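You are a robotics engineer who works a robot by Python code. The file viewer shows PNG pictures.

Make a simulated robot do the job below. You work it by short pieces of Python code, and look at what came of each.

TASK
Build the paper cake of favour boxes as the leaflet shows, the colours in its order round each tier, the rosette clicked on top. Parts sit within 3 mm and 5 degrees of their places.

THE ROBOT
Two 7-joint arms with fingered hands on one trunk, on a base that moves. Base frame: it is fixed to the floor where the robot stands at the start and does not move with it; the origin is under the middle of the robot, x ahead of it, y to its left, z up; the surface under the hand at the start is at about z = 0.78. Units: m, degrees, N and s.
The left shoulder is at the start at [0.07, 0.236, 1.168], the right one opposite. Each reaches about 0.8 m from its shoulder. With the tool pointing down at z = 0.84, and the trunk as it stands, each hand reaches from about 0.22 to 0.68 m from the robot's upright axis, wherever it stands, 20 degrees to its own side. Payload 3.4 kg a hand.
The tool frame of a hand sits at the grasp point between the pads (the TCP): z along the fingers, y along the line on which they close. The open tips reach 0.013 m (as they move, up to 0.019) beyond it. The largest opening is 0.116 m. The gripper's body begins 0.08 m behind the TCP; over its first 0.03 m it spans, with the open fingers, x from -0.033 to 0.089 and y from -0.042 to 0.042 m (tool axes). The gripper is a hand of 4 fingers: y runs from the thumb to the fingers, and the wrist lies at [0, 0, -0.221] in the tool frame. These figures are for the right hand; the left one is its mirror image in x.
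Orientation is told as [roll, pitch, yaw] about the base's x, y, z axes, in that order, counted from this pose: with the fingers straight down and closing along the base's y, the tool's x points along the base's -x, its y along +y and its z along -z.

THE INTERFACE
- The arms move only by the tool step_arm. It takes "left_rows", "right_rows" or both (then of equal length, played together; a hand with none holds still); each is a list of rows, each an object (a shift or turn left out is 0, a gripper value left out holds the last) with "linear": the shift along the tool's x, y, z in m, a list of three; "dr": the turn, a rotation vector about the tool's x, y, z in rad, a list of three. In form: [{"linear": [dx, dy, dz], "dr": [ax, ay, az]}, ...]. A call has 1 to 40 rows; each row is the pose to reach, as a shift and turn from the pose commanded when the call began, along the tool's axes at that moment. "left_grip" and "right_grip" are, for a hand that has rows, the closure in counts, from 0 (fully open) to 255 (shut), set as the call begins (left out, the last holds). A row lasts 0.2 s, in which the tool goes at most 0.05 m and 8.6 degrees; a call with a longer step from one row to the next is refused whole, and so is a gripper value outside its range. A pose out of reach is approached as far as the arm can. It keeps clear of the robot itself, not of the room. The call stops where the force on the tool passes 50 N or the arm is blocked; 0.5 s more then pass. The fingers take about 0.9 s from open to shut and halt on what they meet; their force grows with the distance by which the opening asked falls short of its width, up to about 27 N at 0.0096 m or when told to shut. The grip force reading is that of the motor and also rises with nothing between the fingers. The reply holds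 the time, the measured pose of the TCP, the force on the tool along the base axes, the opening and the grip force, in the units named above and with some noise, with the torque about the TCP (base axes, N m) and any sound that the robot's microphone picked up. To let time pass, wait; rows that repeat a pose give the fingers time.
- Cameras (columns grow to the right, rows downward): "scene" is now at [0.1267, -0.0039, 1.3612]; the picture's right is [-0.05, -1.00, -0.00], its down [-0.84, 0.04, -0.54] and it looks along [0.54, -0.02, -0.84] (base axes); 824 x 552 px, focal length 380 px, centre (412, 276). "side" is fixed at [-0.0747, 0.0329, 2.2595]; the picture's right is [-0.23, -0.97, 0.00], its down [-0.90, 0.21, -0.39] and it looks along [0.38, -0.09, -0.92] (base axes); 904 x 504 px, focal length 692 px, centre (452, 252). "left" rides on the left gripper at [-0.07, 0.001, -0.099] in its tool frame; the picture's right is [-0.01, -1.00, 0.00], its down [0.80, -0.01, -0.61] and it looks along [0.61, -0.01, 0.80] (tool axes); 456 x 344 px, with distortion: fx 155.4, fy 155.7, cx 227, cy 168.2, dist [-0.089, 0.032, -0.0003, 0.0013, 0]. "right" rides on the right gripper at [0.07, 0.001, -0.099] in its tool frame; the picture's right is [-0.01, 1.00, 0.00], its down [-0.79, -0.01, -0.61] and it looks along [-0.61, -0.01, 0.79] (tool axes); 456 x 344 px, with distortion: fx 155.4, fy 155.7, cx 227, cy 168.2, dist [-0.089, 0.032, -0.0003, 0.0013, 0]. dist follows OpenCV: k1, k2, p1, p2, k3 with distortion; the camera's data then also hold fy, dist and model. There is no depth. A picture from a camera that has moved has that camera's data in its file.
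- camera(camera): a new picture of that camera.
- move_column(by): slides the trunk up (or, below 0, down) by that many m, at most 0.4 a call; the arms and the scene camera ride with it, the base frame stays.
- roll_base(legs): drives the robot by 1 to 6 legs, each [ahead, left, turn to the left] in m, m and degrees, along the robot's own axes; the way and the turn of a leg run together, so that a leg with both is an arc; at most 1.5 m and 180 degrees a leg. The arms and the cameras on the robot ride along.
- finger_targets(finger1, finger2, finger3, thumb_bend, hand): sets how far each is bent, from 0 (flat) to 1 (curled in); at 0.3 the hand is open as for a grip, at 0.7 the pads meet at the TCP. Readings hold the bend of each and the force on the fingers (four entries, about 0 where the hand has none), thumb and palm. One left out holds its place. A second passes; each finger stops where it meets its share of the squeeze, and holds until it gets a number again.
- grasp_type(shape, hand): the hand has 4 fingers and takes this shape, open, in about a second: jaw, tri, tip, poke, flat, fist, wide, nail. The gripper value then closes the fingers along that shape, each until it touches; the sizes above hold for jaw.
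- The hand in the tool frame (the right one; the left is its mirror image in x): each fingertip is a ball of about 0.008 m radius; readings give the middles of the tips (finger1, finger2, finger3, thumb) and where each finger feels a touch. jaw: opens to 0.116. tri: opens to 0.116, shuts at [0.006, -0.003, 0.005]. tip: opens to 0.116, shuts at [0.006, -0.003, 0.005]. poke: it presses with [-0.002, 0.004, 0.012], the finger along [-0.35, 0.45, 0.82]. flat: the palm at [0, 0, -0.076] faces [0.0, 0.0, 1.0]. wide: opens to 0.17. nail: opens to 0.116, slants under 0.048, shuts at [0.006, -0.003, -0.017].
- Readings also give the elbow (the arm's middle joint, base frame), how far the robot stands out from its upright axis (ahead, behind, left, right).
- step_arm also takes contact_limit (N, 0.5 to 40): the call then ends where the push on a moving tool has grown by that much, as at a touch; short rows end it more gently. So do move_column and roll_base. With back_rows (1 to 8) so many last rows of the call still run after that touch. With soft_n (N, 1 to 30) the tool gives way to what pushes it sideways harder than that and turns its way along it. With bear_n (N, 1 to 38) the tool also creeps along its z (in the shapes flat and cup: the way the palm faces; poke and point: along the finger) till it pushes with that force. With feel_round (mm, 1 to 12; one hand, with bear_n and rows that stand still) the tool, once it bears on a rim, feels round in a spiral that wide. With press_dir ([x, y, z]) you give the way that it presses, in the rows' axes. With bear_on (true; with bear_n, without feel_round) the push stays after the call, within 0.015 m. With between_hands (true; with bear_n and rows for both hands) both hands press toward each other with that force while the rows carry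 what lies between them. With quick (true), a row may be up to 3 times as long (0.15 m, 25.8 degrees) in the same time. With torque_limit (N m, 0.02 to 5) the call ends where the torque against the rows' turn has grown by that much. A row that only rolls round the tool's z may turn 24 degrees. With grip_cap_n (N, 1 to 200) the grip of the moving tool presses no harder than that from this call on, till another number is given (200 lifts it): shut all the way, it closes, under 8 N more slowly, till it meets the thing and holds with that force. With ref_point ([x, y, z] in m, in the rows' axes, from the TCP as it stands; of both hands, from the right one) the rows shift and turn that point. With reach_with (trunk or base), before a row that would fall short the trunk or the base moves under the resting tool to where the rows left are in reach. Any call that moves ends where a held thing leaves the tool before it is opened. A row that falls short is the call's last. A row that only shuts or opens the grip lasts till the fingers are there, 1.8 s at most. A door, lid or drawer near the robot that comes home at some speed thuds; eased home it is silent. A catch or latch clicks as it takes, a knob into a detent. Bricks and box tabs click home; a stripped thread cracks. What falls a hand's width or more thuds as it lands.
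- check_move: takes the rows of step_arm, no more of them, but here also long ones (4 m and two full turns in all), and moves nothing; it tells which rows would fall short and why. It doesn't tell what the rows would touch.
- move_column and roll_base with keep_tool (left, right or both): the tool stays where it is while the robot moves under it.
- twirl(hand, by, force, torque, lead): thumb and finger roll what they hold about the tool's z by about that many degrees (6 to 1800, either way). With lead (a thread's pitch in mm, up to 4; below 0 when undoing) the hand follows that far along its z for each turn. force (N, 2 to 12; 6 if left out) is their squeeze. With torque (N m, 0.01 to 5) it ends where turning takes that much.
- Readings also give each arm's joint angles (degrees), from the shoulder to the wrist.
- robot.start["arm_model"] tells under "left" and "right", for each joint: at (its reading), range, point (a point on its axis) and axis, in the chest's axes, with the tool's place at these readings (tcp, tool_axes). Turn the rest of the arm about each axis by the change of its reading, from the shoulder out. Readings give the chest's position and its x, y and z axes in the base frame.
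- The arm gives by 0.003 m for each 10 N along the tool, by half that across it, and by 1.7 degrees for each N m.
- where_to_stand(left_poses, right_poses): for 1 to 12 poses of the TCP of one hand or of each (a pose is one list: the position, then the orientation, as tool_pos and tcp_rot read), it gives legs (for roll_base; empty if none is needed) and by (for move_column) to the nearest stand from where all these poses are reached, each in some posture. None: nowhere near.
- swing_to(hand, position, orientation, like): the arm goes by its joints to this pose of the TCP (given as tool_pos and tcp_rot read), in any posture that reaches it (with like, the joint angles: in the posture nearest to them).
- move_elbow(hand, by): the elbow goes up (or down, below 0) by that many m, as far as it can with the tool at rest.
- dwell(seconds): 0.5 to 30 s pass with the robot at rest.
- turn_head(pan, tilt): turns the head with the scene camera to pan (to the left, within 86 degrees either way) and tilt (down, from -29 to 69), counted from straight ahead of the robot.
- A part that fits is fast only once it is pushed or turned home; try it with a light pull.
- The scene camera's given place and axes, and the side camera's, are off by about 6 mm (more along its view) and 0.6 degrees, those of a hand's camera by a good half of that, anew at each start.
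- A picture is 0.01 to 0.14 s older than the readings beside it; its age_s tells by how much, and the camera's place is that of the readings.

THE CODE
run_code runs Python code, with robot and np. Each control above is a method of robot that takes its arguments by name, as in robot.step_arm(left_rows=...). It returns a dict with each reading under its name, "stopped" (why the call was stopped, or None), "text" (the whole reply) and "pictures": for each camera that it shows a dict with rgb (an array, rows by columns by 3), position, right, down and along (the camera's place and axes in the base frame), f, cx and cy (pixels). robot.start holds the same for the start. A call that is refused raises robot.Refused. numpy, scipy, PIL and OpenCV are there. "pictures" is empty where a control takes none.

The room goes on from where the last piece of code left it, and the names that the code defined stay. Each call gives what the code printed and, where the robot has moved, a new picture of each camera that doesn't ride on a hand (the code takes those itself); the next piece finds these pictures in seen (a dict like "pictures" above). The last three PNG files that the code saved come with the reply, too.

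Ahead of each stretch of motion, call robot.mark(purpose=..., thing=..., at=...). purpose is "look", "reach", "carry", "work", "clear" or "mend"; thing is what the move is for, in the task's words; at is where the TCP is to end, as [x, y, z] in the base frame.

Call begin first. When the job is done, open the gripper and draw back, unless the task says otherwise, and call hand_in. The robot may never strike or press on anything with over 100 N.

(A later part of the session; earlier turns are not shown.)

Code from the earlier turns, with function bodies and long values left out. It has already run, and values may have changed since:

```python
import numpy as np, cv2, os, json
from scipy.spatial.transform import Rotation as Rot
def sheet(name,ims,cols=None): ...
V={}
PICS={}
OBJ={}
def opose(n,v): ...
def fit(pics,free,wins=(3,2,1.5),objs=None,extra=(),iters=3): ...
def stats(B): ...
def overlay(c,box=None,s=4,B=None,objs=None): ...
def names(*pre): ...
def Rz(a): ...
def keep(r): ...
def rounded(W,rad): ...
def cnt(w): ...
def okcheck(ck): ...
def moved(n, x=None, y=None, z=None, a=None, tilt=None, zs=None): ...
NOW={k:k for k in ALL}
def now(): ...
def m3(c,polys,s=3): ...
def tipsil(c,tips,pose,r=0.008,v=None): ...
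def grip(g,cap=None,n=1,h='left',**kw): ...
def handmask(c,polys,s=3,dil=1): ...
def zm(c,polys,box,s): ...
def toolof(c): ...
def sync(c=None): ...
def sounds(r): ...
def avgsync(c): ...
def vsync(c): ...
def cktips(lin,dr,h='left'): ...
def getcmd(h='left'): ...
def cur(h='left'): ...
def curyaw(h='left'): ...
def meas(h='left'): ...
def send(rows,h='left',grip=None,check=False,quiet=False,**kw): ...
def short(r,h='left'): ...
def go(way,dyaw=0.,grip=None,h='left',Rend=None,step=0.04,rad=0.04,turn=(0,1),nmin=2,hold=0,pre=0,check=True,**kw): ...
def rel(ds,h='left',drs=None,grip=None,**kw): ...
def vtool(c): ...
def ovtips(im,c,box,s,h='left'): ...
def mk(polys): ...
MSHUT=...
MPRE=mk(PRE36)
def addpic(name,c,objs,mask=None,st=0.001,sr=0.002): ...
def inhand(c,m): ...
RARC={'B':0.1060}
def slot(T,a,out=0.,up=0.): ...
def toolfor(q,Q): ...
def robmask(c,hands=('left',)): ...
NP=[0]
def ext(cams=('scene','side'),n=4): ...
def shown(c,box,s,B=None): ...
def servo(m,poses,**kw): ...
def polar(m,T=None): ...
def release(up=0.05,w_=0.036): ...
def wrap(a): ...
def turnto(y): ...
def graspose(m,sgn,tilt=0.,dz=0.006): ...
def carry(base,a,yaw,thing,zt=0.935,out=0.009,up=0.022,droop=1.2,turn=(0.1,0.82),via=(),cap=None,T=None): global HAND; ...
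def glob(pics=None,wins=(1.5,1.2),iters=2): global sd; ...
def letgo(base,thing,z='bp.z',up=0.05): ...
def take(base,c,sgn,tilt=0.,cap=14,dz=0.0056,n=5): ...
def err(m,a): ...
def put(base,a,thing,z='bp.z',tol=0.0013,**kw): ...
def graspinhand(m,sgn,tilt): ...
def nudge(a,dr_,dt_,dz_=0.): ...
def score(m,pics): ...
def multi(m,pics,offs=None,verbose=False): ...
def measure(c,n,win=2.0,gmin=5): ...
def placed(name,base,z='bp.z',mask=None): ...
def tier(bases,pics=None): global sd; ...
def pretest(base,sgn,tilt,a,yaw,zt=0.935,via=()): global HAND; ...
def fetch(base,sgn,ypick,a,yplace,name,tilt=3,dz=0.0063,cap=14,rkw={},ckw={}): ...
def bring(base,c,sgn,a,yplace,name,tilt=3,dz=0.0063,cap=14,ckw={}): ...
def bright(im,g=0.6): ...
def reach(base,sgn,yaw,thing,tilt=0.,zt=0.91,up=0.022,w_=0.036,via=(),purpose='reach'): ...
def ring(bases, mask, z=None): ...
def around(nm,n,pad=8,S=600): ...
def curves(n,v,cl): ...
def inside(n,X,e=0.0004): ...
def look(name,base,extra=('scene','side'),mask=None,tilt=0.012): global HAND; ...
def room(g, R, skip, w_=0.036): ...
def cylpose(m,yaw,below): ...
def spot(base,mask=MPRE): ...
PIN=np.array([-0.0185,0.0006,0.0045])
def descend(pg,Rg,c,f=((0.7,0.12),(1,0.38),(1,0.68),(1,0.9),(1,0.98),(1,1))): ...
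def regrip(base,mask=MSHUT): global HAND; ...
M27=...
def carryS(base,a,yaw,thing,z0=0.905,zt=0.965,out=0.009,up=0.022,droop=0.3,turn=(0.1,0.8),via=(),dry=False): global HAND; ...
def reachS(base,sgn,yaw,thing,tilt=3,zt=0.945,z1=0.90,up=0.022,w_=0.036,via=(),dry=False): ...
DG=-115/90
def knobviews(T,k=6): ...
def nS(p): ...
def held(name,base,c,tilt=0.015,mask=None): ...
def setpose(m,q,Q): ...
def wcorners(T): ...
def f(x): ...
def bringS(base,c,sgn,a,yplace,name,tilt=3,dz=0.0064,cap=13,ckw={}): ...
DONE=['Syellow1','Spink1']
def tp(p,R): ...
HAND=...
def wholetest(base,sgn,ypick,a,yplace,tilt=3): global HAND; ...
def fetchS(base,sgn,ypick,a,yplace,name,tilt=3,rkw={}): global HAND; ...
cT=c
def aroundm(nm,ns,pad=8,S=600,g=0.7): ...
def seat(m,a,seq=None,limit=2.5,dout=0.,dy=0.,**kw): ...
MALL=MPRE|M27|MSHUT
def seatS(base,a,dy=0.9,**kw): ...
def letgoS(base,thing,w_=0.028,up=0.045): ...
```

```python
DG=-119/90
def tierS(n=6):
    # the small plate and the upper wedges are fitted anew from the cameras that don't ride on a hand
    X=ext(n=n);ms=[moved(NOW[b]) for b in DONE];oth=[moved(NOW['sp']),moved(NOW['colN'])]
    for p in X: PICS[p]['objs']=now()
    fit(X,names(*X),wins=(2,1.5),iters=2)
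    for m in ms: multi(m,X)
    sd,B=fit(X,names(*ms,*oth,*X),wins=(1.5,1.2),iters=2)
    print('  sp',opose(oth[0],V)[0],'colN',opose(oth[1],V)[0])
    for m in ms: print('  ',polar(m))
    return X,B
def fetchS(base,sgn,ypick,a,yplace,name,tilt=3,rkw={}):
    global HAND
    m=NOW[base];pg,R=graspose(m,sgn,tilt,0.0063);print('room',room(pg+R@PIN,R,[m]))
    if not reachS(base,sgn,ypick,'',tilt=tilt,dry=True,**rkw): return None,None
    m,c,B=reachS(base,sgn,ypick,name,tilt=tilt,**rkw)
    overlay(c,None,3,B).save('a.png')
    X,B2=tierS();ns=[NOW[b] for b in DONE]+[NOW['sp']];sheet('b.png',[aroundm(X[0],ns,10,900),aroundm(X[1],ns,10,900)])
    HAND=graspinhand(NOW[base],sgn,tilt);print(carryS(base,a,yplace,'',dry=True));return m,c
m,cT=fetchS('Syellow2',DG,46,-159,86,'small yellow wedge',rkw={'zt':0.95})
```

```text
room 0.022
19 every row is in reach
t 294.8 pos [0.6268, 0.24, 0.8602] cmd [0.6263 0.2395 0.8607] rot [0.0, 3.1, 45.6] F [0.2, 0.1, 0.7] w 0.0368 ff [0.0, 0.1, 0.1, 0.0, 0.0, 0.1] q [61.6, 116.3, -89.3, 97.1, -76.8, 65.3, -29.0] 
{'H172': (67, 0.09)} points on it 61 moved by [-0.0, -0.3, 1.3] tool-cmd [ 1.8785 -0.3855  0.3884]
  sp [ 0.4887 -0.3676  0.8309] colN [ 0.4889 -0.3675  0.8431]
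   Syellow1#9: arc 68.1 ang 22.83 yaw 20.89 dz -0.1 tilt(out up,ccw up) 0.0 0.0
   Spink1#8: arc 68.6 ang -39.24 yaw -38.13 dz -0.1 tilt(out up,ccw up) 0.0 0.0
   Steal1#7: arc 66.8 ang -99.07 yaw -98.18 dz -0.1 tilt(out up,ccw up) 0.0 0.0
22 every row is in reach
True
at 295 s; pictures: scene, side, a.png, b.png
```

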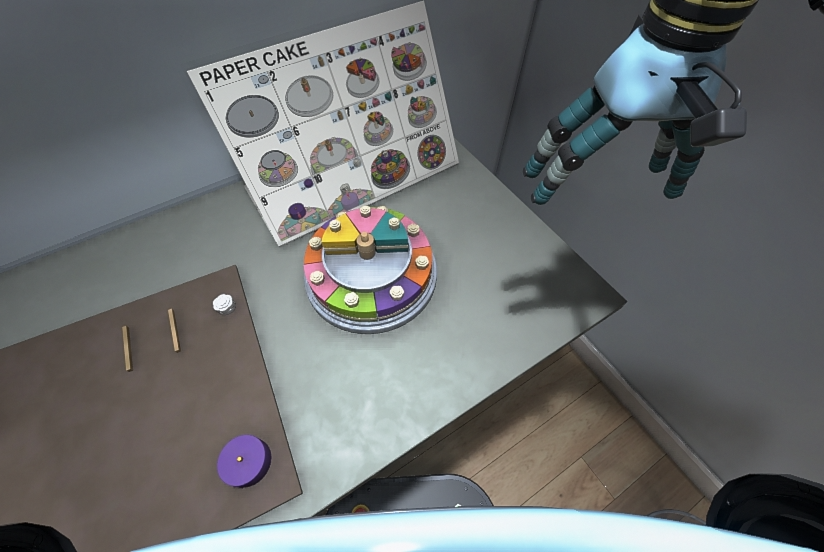

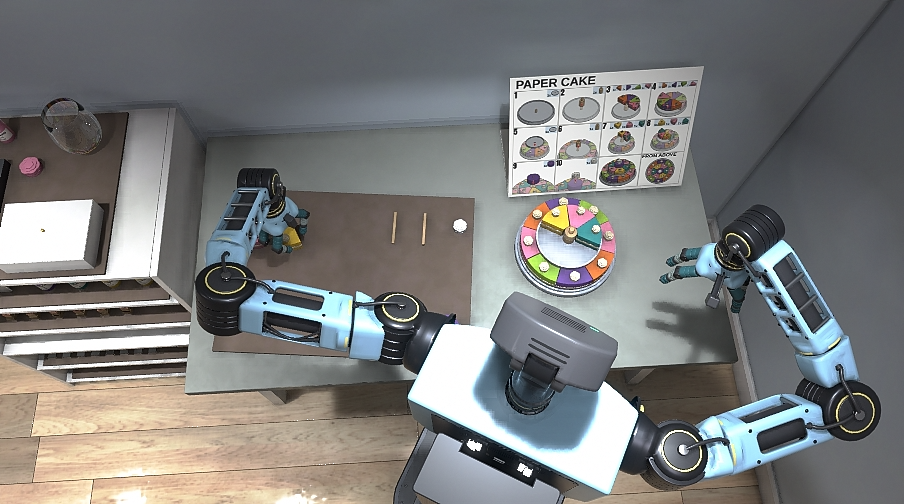

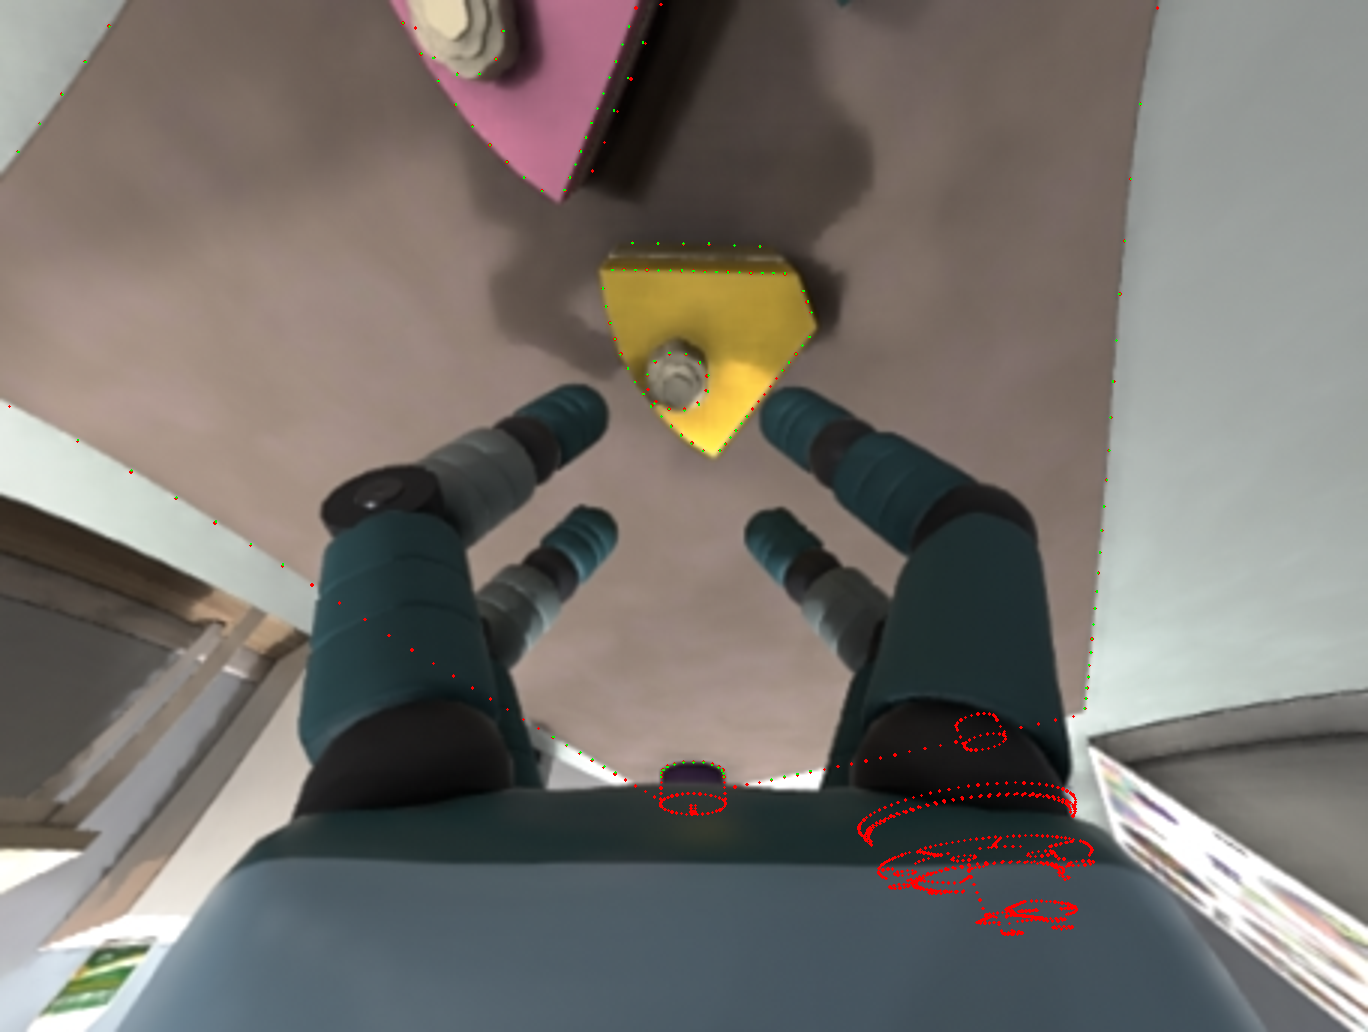

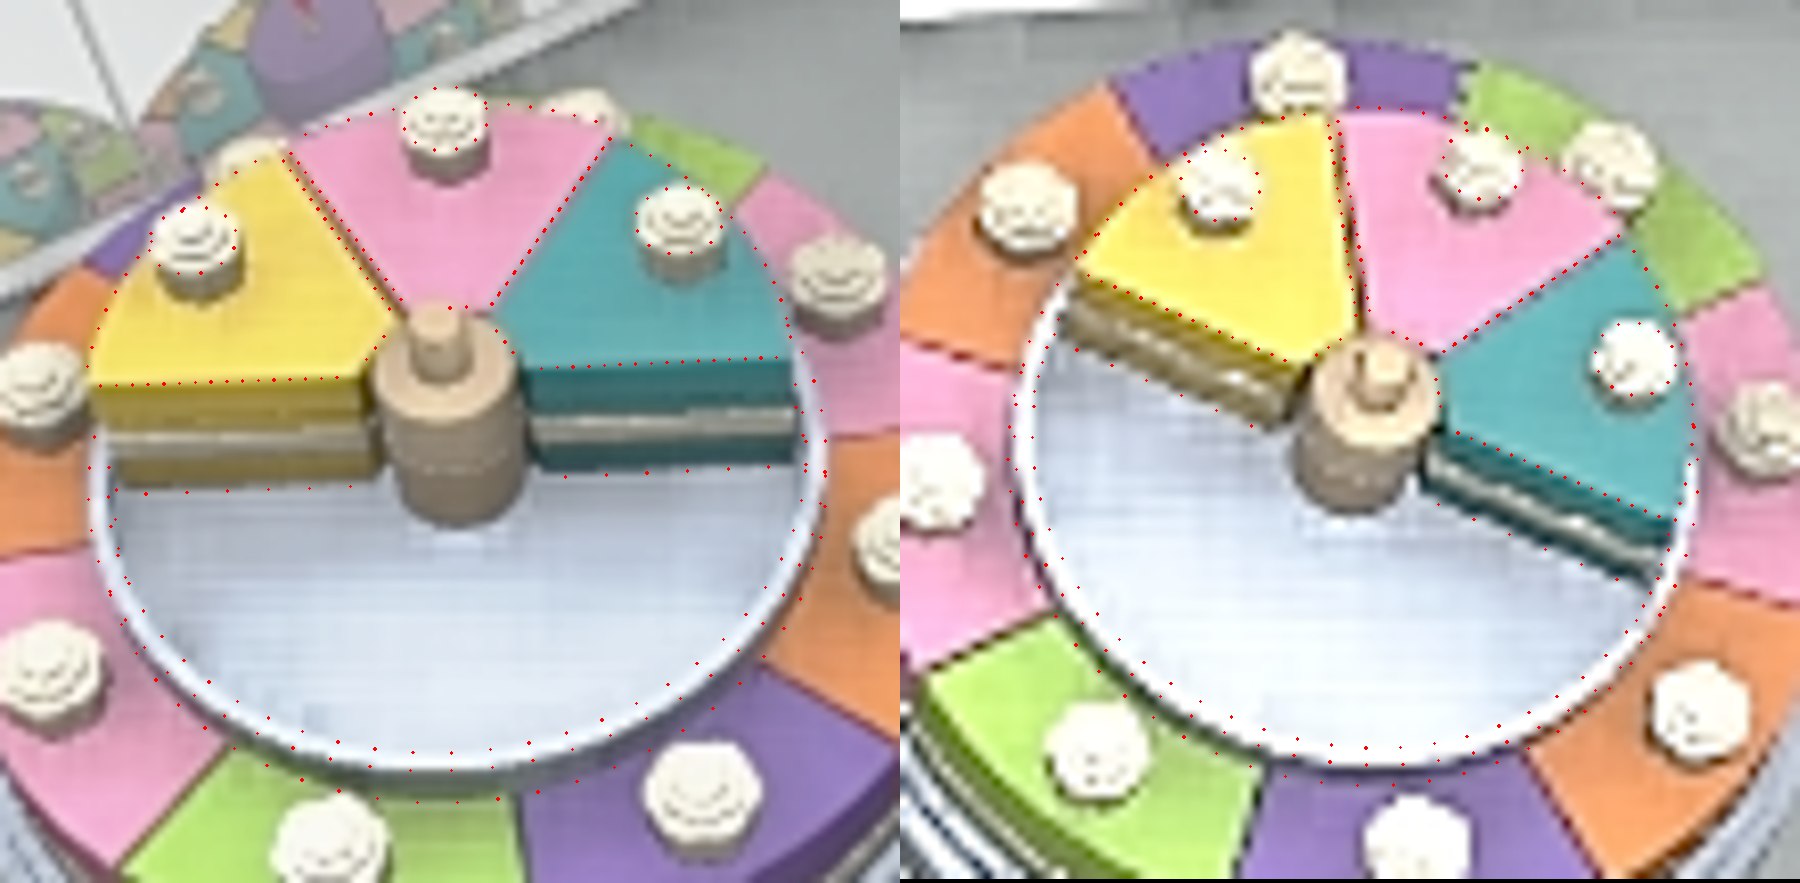

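```python
RARC['S']=0.0687
m=bringS('Syellow2',cT,DG,-159,86,'small yellow wedge')
```

```text
t 296.1 pos [0.6243, 0.2396, 0.8388] cmd [0.6244 0.2396 0.8388] rot [0.0, 3.1, 45.6] F [-0.5, 0.2, 0.1] w 0.0368 ff [0.0, 0.0, 0.0, 0.0, 0.5, 0.1] q [63.6, 114.6, -94.1, 96.0, -77.9, 62.3, -28.9] 
t 298.5 pos [0.6241, 0.2398, 0.8387] cmd [0.6244 0.2396 0.8388] rot [0.0, 3.1, 45.6] F [0.7, 0.8, 0.1] w 0.012 ff [6.0, 0.1, 0.1, 0.0, 6.4, 0.1] q [63.5, 114.6, -94.1, 96.1, -78.0, 62.2, -28.9] 
  touch [[-0.02, 0.0083, 0.0033], None, None, [-0.0195, -0.0082, 0.005]] 6.0 [[-0.0198, 0.014, 0.0037], [0.0192, 0.0084, 0.0029], [0.019, -0.0039, 0.0028], [-0.0183, -0.0142, 0.0038]]
{'H175': (56, 0.13)} shifted [-0.3, 1.0, -27.1] in hand [-0.0216  0.0007  0.0498] [   2.7355    1.3002 -117.4395]
t 304.2 pos [0.4268, -0.4096, 0.9156] cmd [ 0.427  -0.4096  0.9159] rot [-0.3, 2.7, 83.6] F [0.3, 0.2, 0.5] w 0.0109 ff [4.9, 0.1, 0.1, 0.0, 4.7, 0.1] q [77.7, 11.1, -79.7, 83.3, -104.0, 93.6, 102.0] 
{'H176': (188, 0.32), 'X177sc': (331, 0.22), 'X178si': (273, 0.14)} [61, 61, 62, 61, 61, 61] sd [0.2, 0.2, 0.2, 3.8, 4.1, 4.4]
  tool [ 0.4272 -0.4096  0.9159] in hand [-0.0226  0.0005  0.0497] [   2.7268    0.8125 -118.5784]
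   Syellow2#3: arc 76.5 ang -159.63 yaw -157.95 dz 22.1 tilt(out up,ccw up) 0.0 -0.1
at 304 s; pictures: scene, side, a.png, b.png
```

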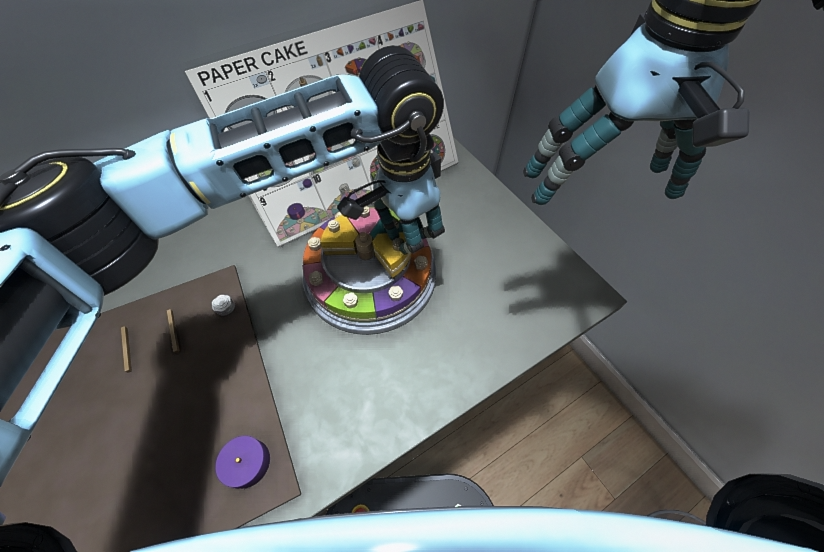

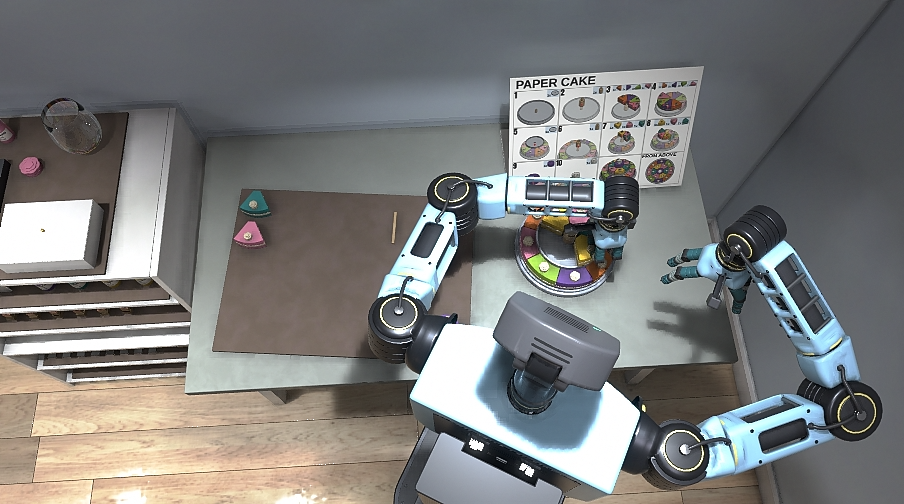

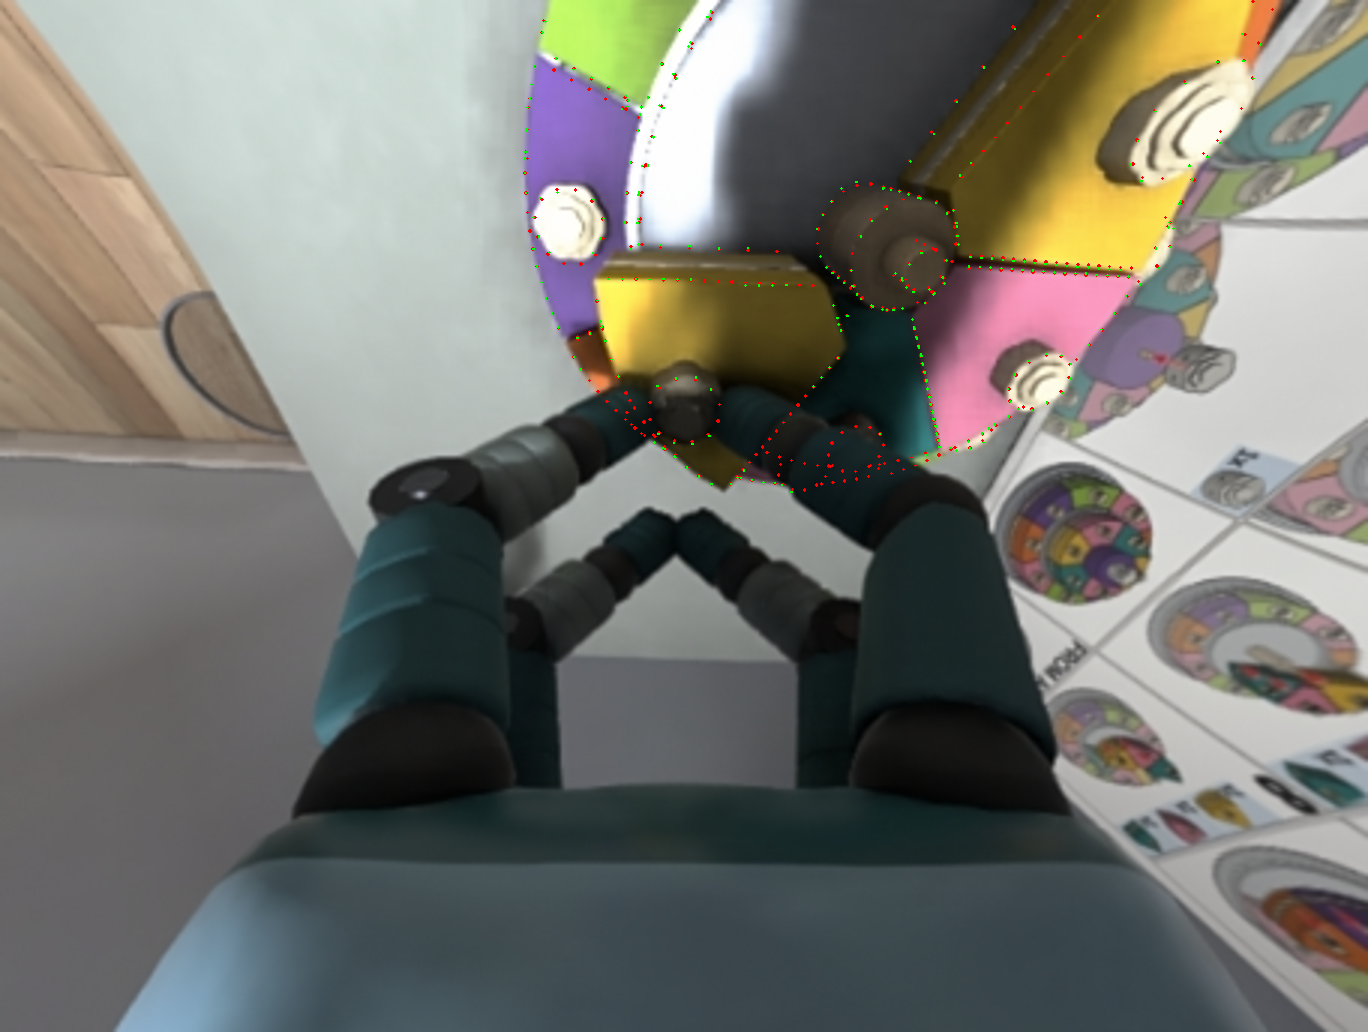

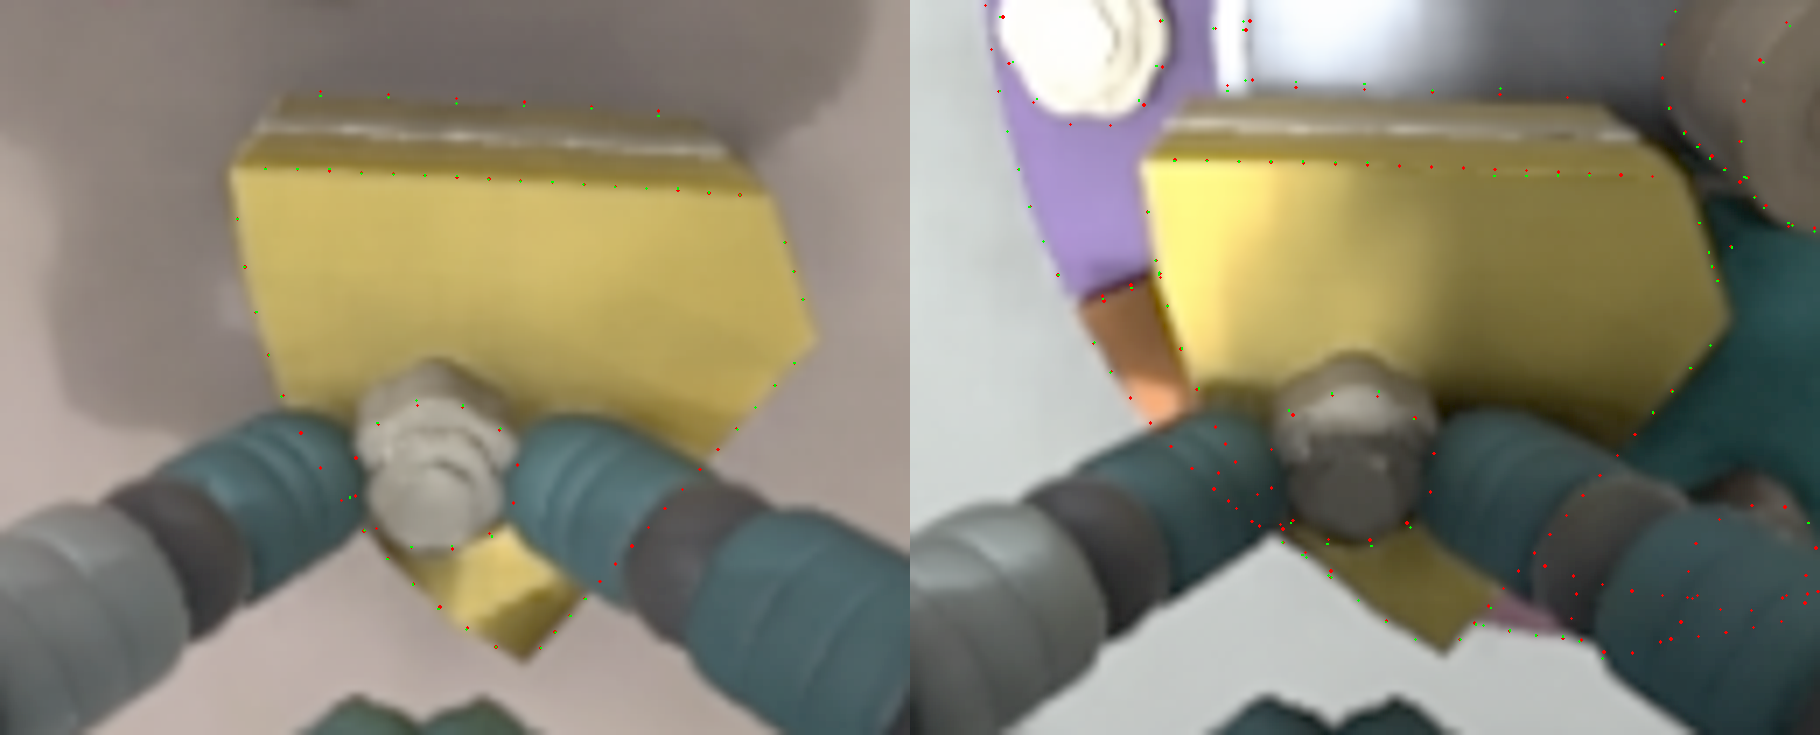

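```python
m,c,X,B=seatS('Syellow2',-159.2,dy=0.4)
```

```text
t 306.5 pos [0.4338, -0.4062, 0.8944] cmd [ 0.4341 -0.4072  0.8934] rot [-0.2, 2.6, 82.6] F [-0.4, -0.1, -0.2] w 0.0109 ff [4.9, 0.1, 0.0, 0.0, 4.8, 0.0] q [75.9, 12.0, -81.0, 82.4, -105.3, 91.4, 99.6] 
{'H179': (202, 0.43), 'X180sc': (320, 0.21), 'X181si': (264, 0.12)} [66, 66, 66, 66, 66, 62] sd [0.2, 0.2, 0.2, 3.8, 4.3, 4.5]
  tool [ 0.4346 -0.4072  0.8939] in hand [-0.0226  0.0005  0.0497] [   2.7284    0.5855 -118.9011]
   Syellow2#4: arc 68.3 ang -159.43 yaw -158.61 dz 0.2 tilt(out up,ccw up) 0.2 -0.3
  err mm [-0.4843 -0.0408  0.2091] (np.float64(0.5850995182047996), np.float64(0.393608710729541))
room [(0.026, np.float64(0.006)), (0.03, np.float64(0.006)), (0.036, np.float64(0.004))]
at 306 s; pictures: scene, side, a.png, b.png
```

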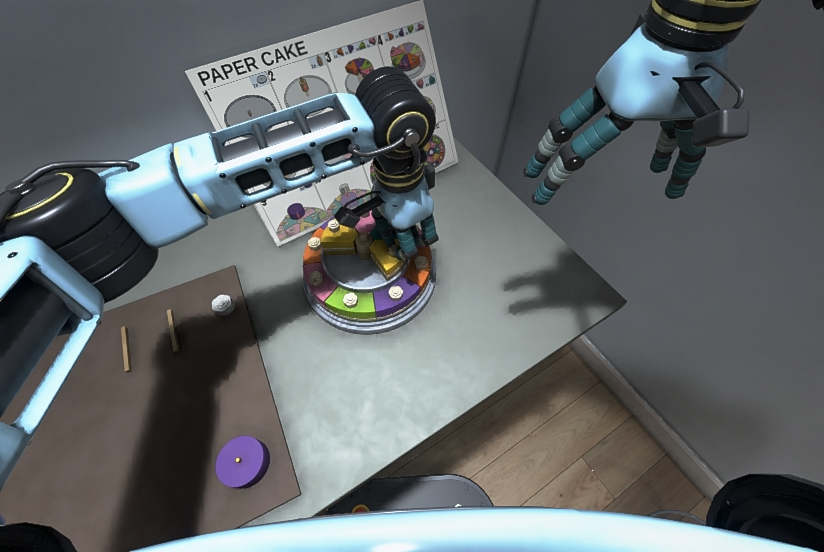

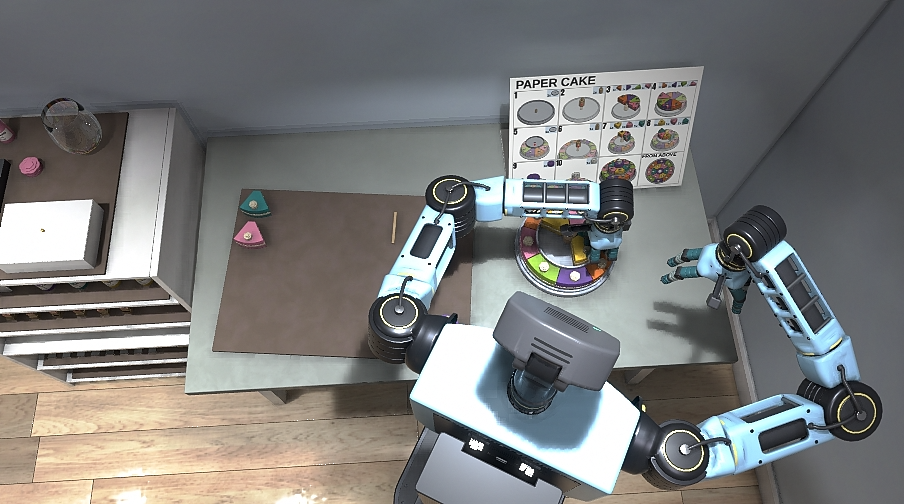

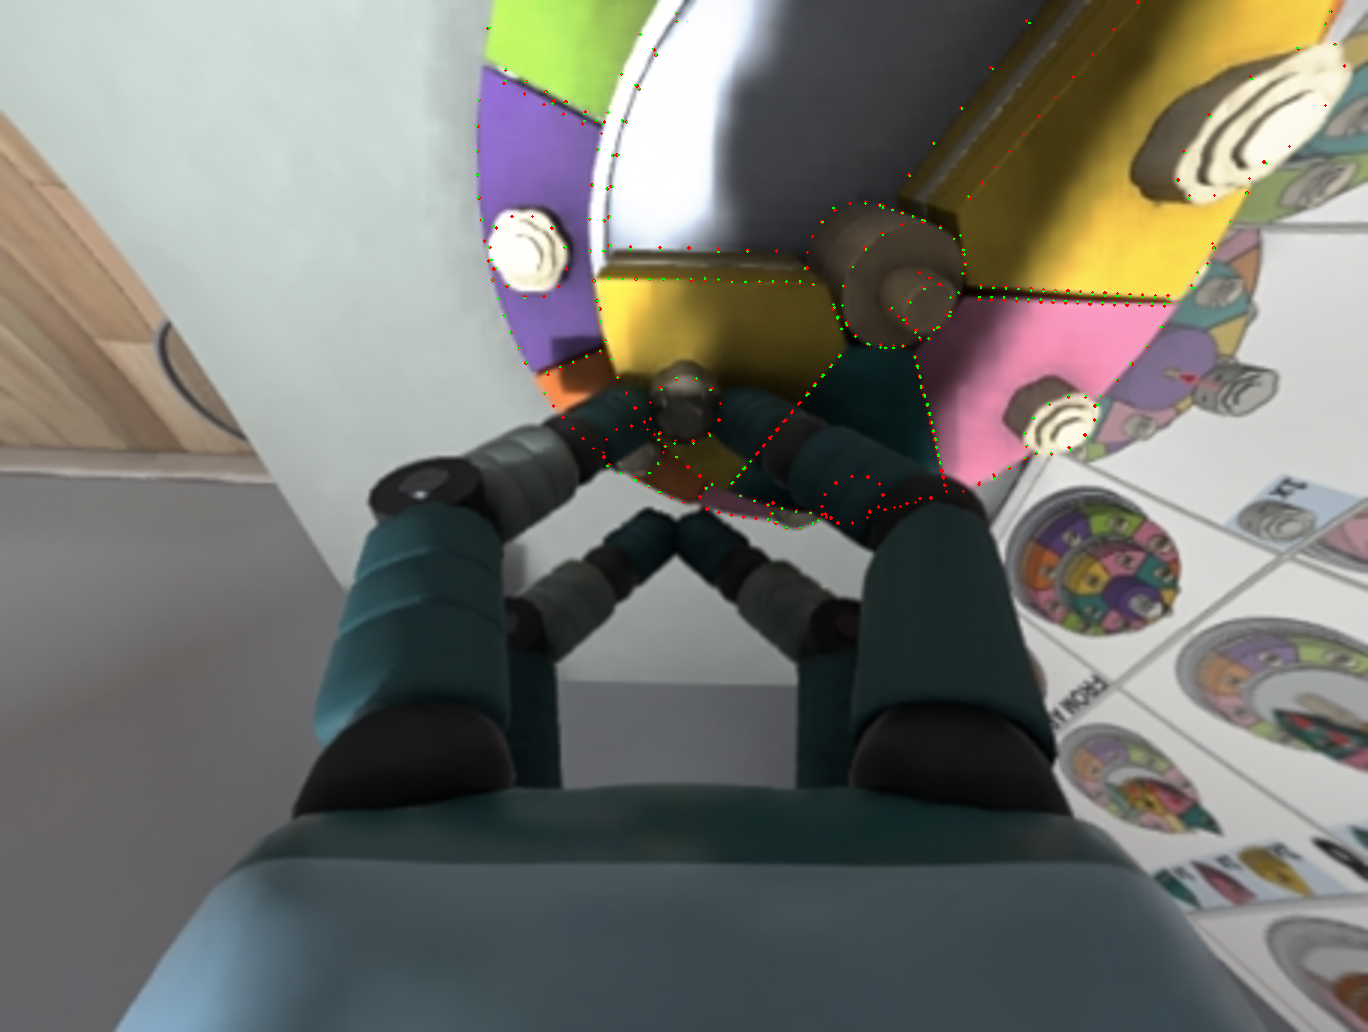

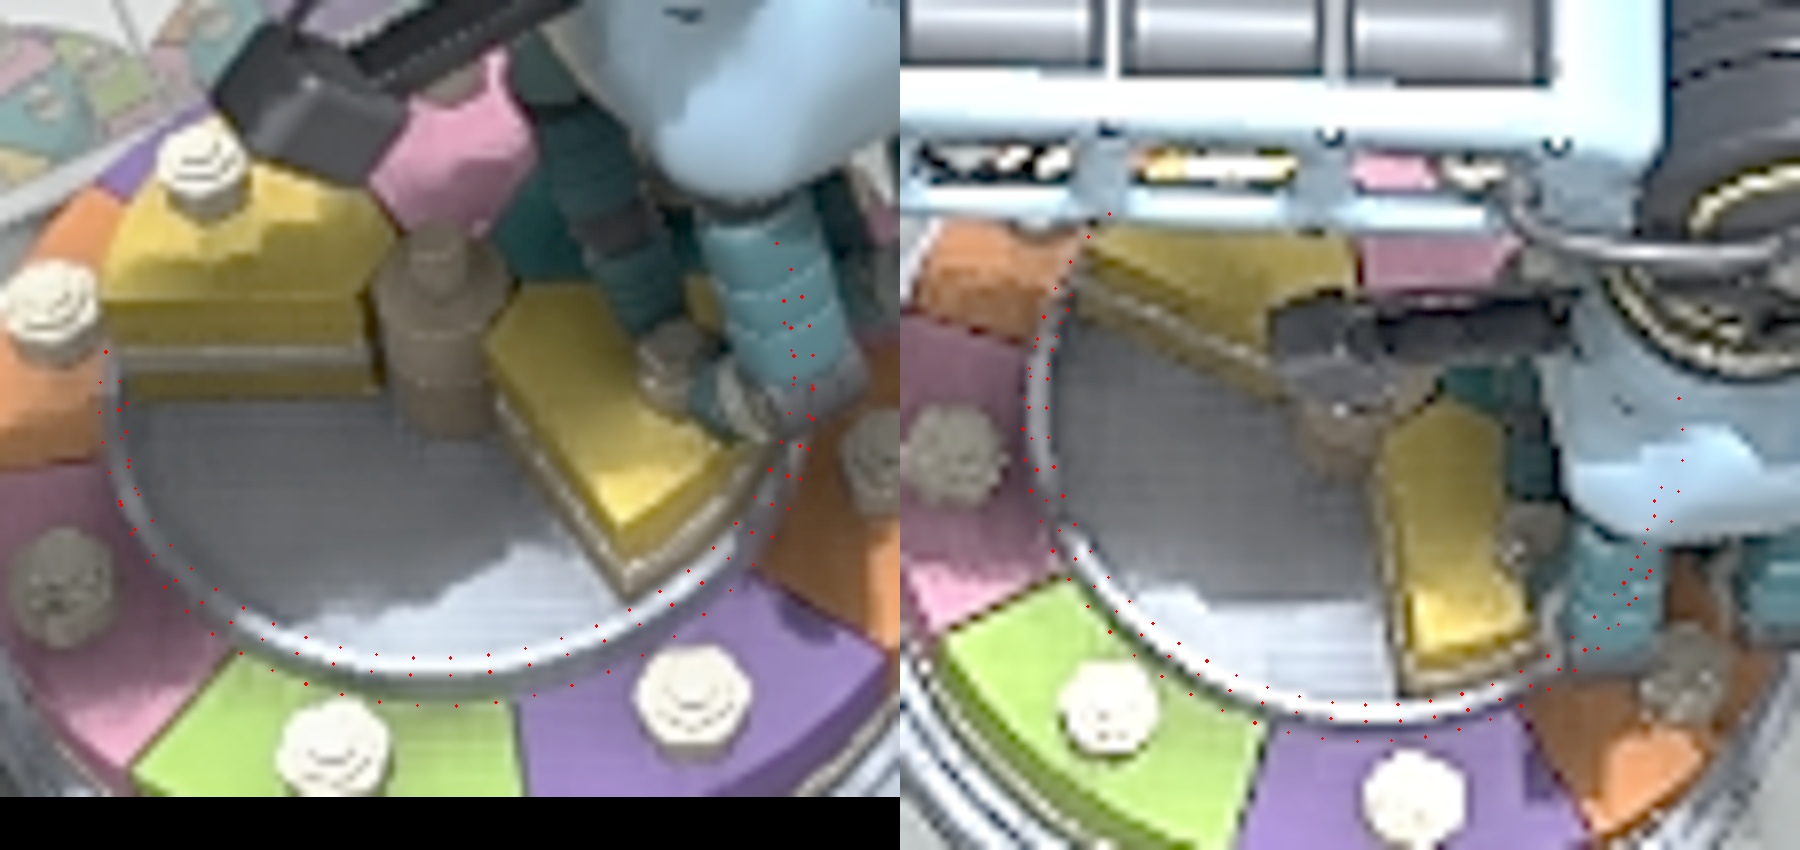

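```python
c,X,B=letgoS('Syellow2','small yellow wedge',w_=0.029)
overlay(c,None,3,B).save('c.png')
e=err(NOW['Syellow2'],-159);print(e)
if abs(e[0])<0.002 and abs(e[1])<0.002 and abs(e[3])<3:
    DG=-117/90
    m,cT=fetchS('Spink2',DG,48,141,26,'small pink wedge',rkw={'zt':0.95})
```

```text
t 309.0 pos [0.4336, -0.4067, 0.9379] cmd [ 0.4341 -0.4072  0.9384] rot [-0.2, 2.6, 82.6] F [-0.2, 0.5, 0.4] w 0.031 ff [0.1, 0.0, 0.0, 0.0, 0.1, 0.0] q [79.8, 11.8, -78.1, 83.2, -102.1, 95.8, 100.2] 
   Syellow1#10: arc 67.8 ang 22.74 yaw 20.64 dz -0.1 tilt(out up,ccw up) 0.0 0.0
   Spink1#9: arc 68.3 ang -38.97 yaw -38.04 dz -0.1 tilt(out up,ccw up) 0.0 0.0
   Steal1#8: arc 66.8 ang -99.00 yaw -97.94 dz -0.1 tilt(out up,ccw up) 0.0 0.0
   Syellow2#6: arc 68.4 ang -159.18 yaw -158.59 dz -0.1 tilt(out up,ccw up) 0.0 0.0
{'H182': (267, 0.2), 'X183sc': (403, 0.21), 'X184si': (352, 0.14)}
(np.float64(-0.0002749220126808524), np.float64(-0.00017108417998468645), np.float64(-8.520027928549112e-05), np.float64(0.4136840717196435), np.float64(0.0))
room 0.022
20 every row is in reach
t 314.0 pos [0.6493, 0.3214, 0.8603] cmd [0.6495 0.3209 0.8607] rot [0.0, 3.2, 47.5] F [0.6, 0.6, -0.2] w 0.0368 ff [0.0, 0.0, 0.1, 0.0, 0.1, 0.0] q [69.3, 112.3, -96.0, 76.5, -73.2, 69.8, -44.2] 
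{'H185': (91, 0.15)} points on it 60 moved by [-0.4, 0.2, 2.4] tool-cmd [ 1.512   0.7903 -0.5033]
  sp [ 0.4888 -0.3676  0.8309] colN [ 0.4892 -0.3674  0.8431]
   Syellow1#11: arc 68.1 ang 22.79 yaw 20.81 dz -0.1 tilt(out up,ccw up) 0.0 0.0
   Spink1#10: arc 68.6 ang -39.33 yaw -38.23 dz -0.1 tilt(out up,ccw up) 0.0 0.0
   Steal1#9: arc 66.8 ang -99.15 yaw -98.24 dz -0.1 tilt(out up,ccw up) 0.0 0.0
   Syellow2#7: arc 68.5 ang -159.32 yaw -158.43 dz -0.1 tilt(out up,ccw up) 0.0 0.0
22 every row is in reach
True
at 314 s; pictures: scene, side, c.png, a.png, b.png
```

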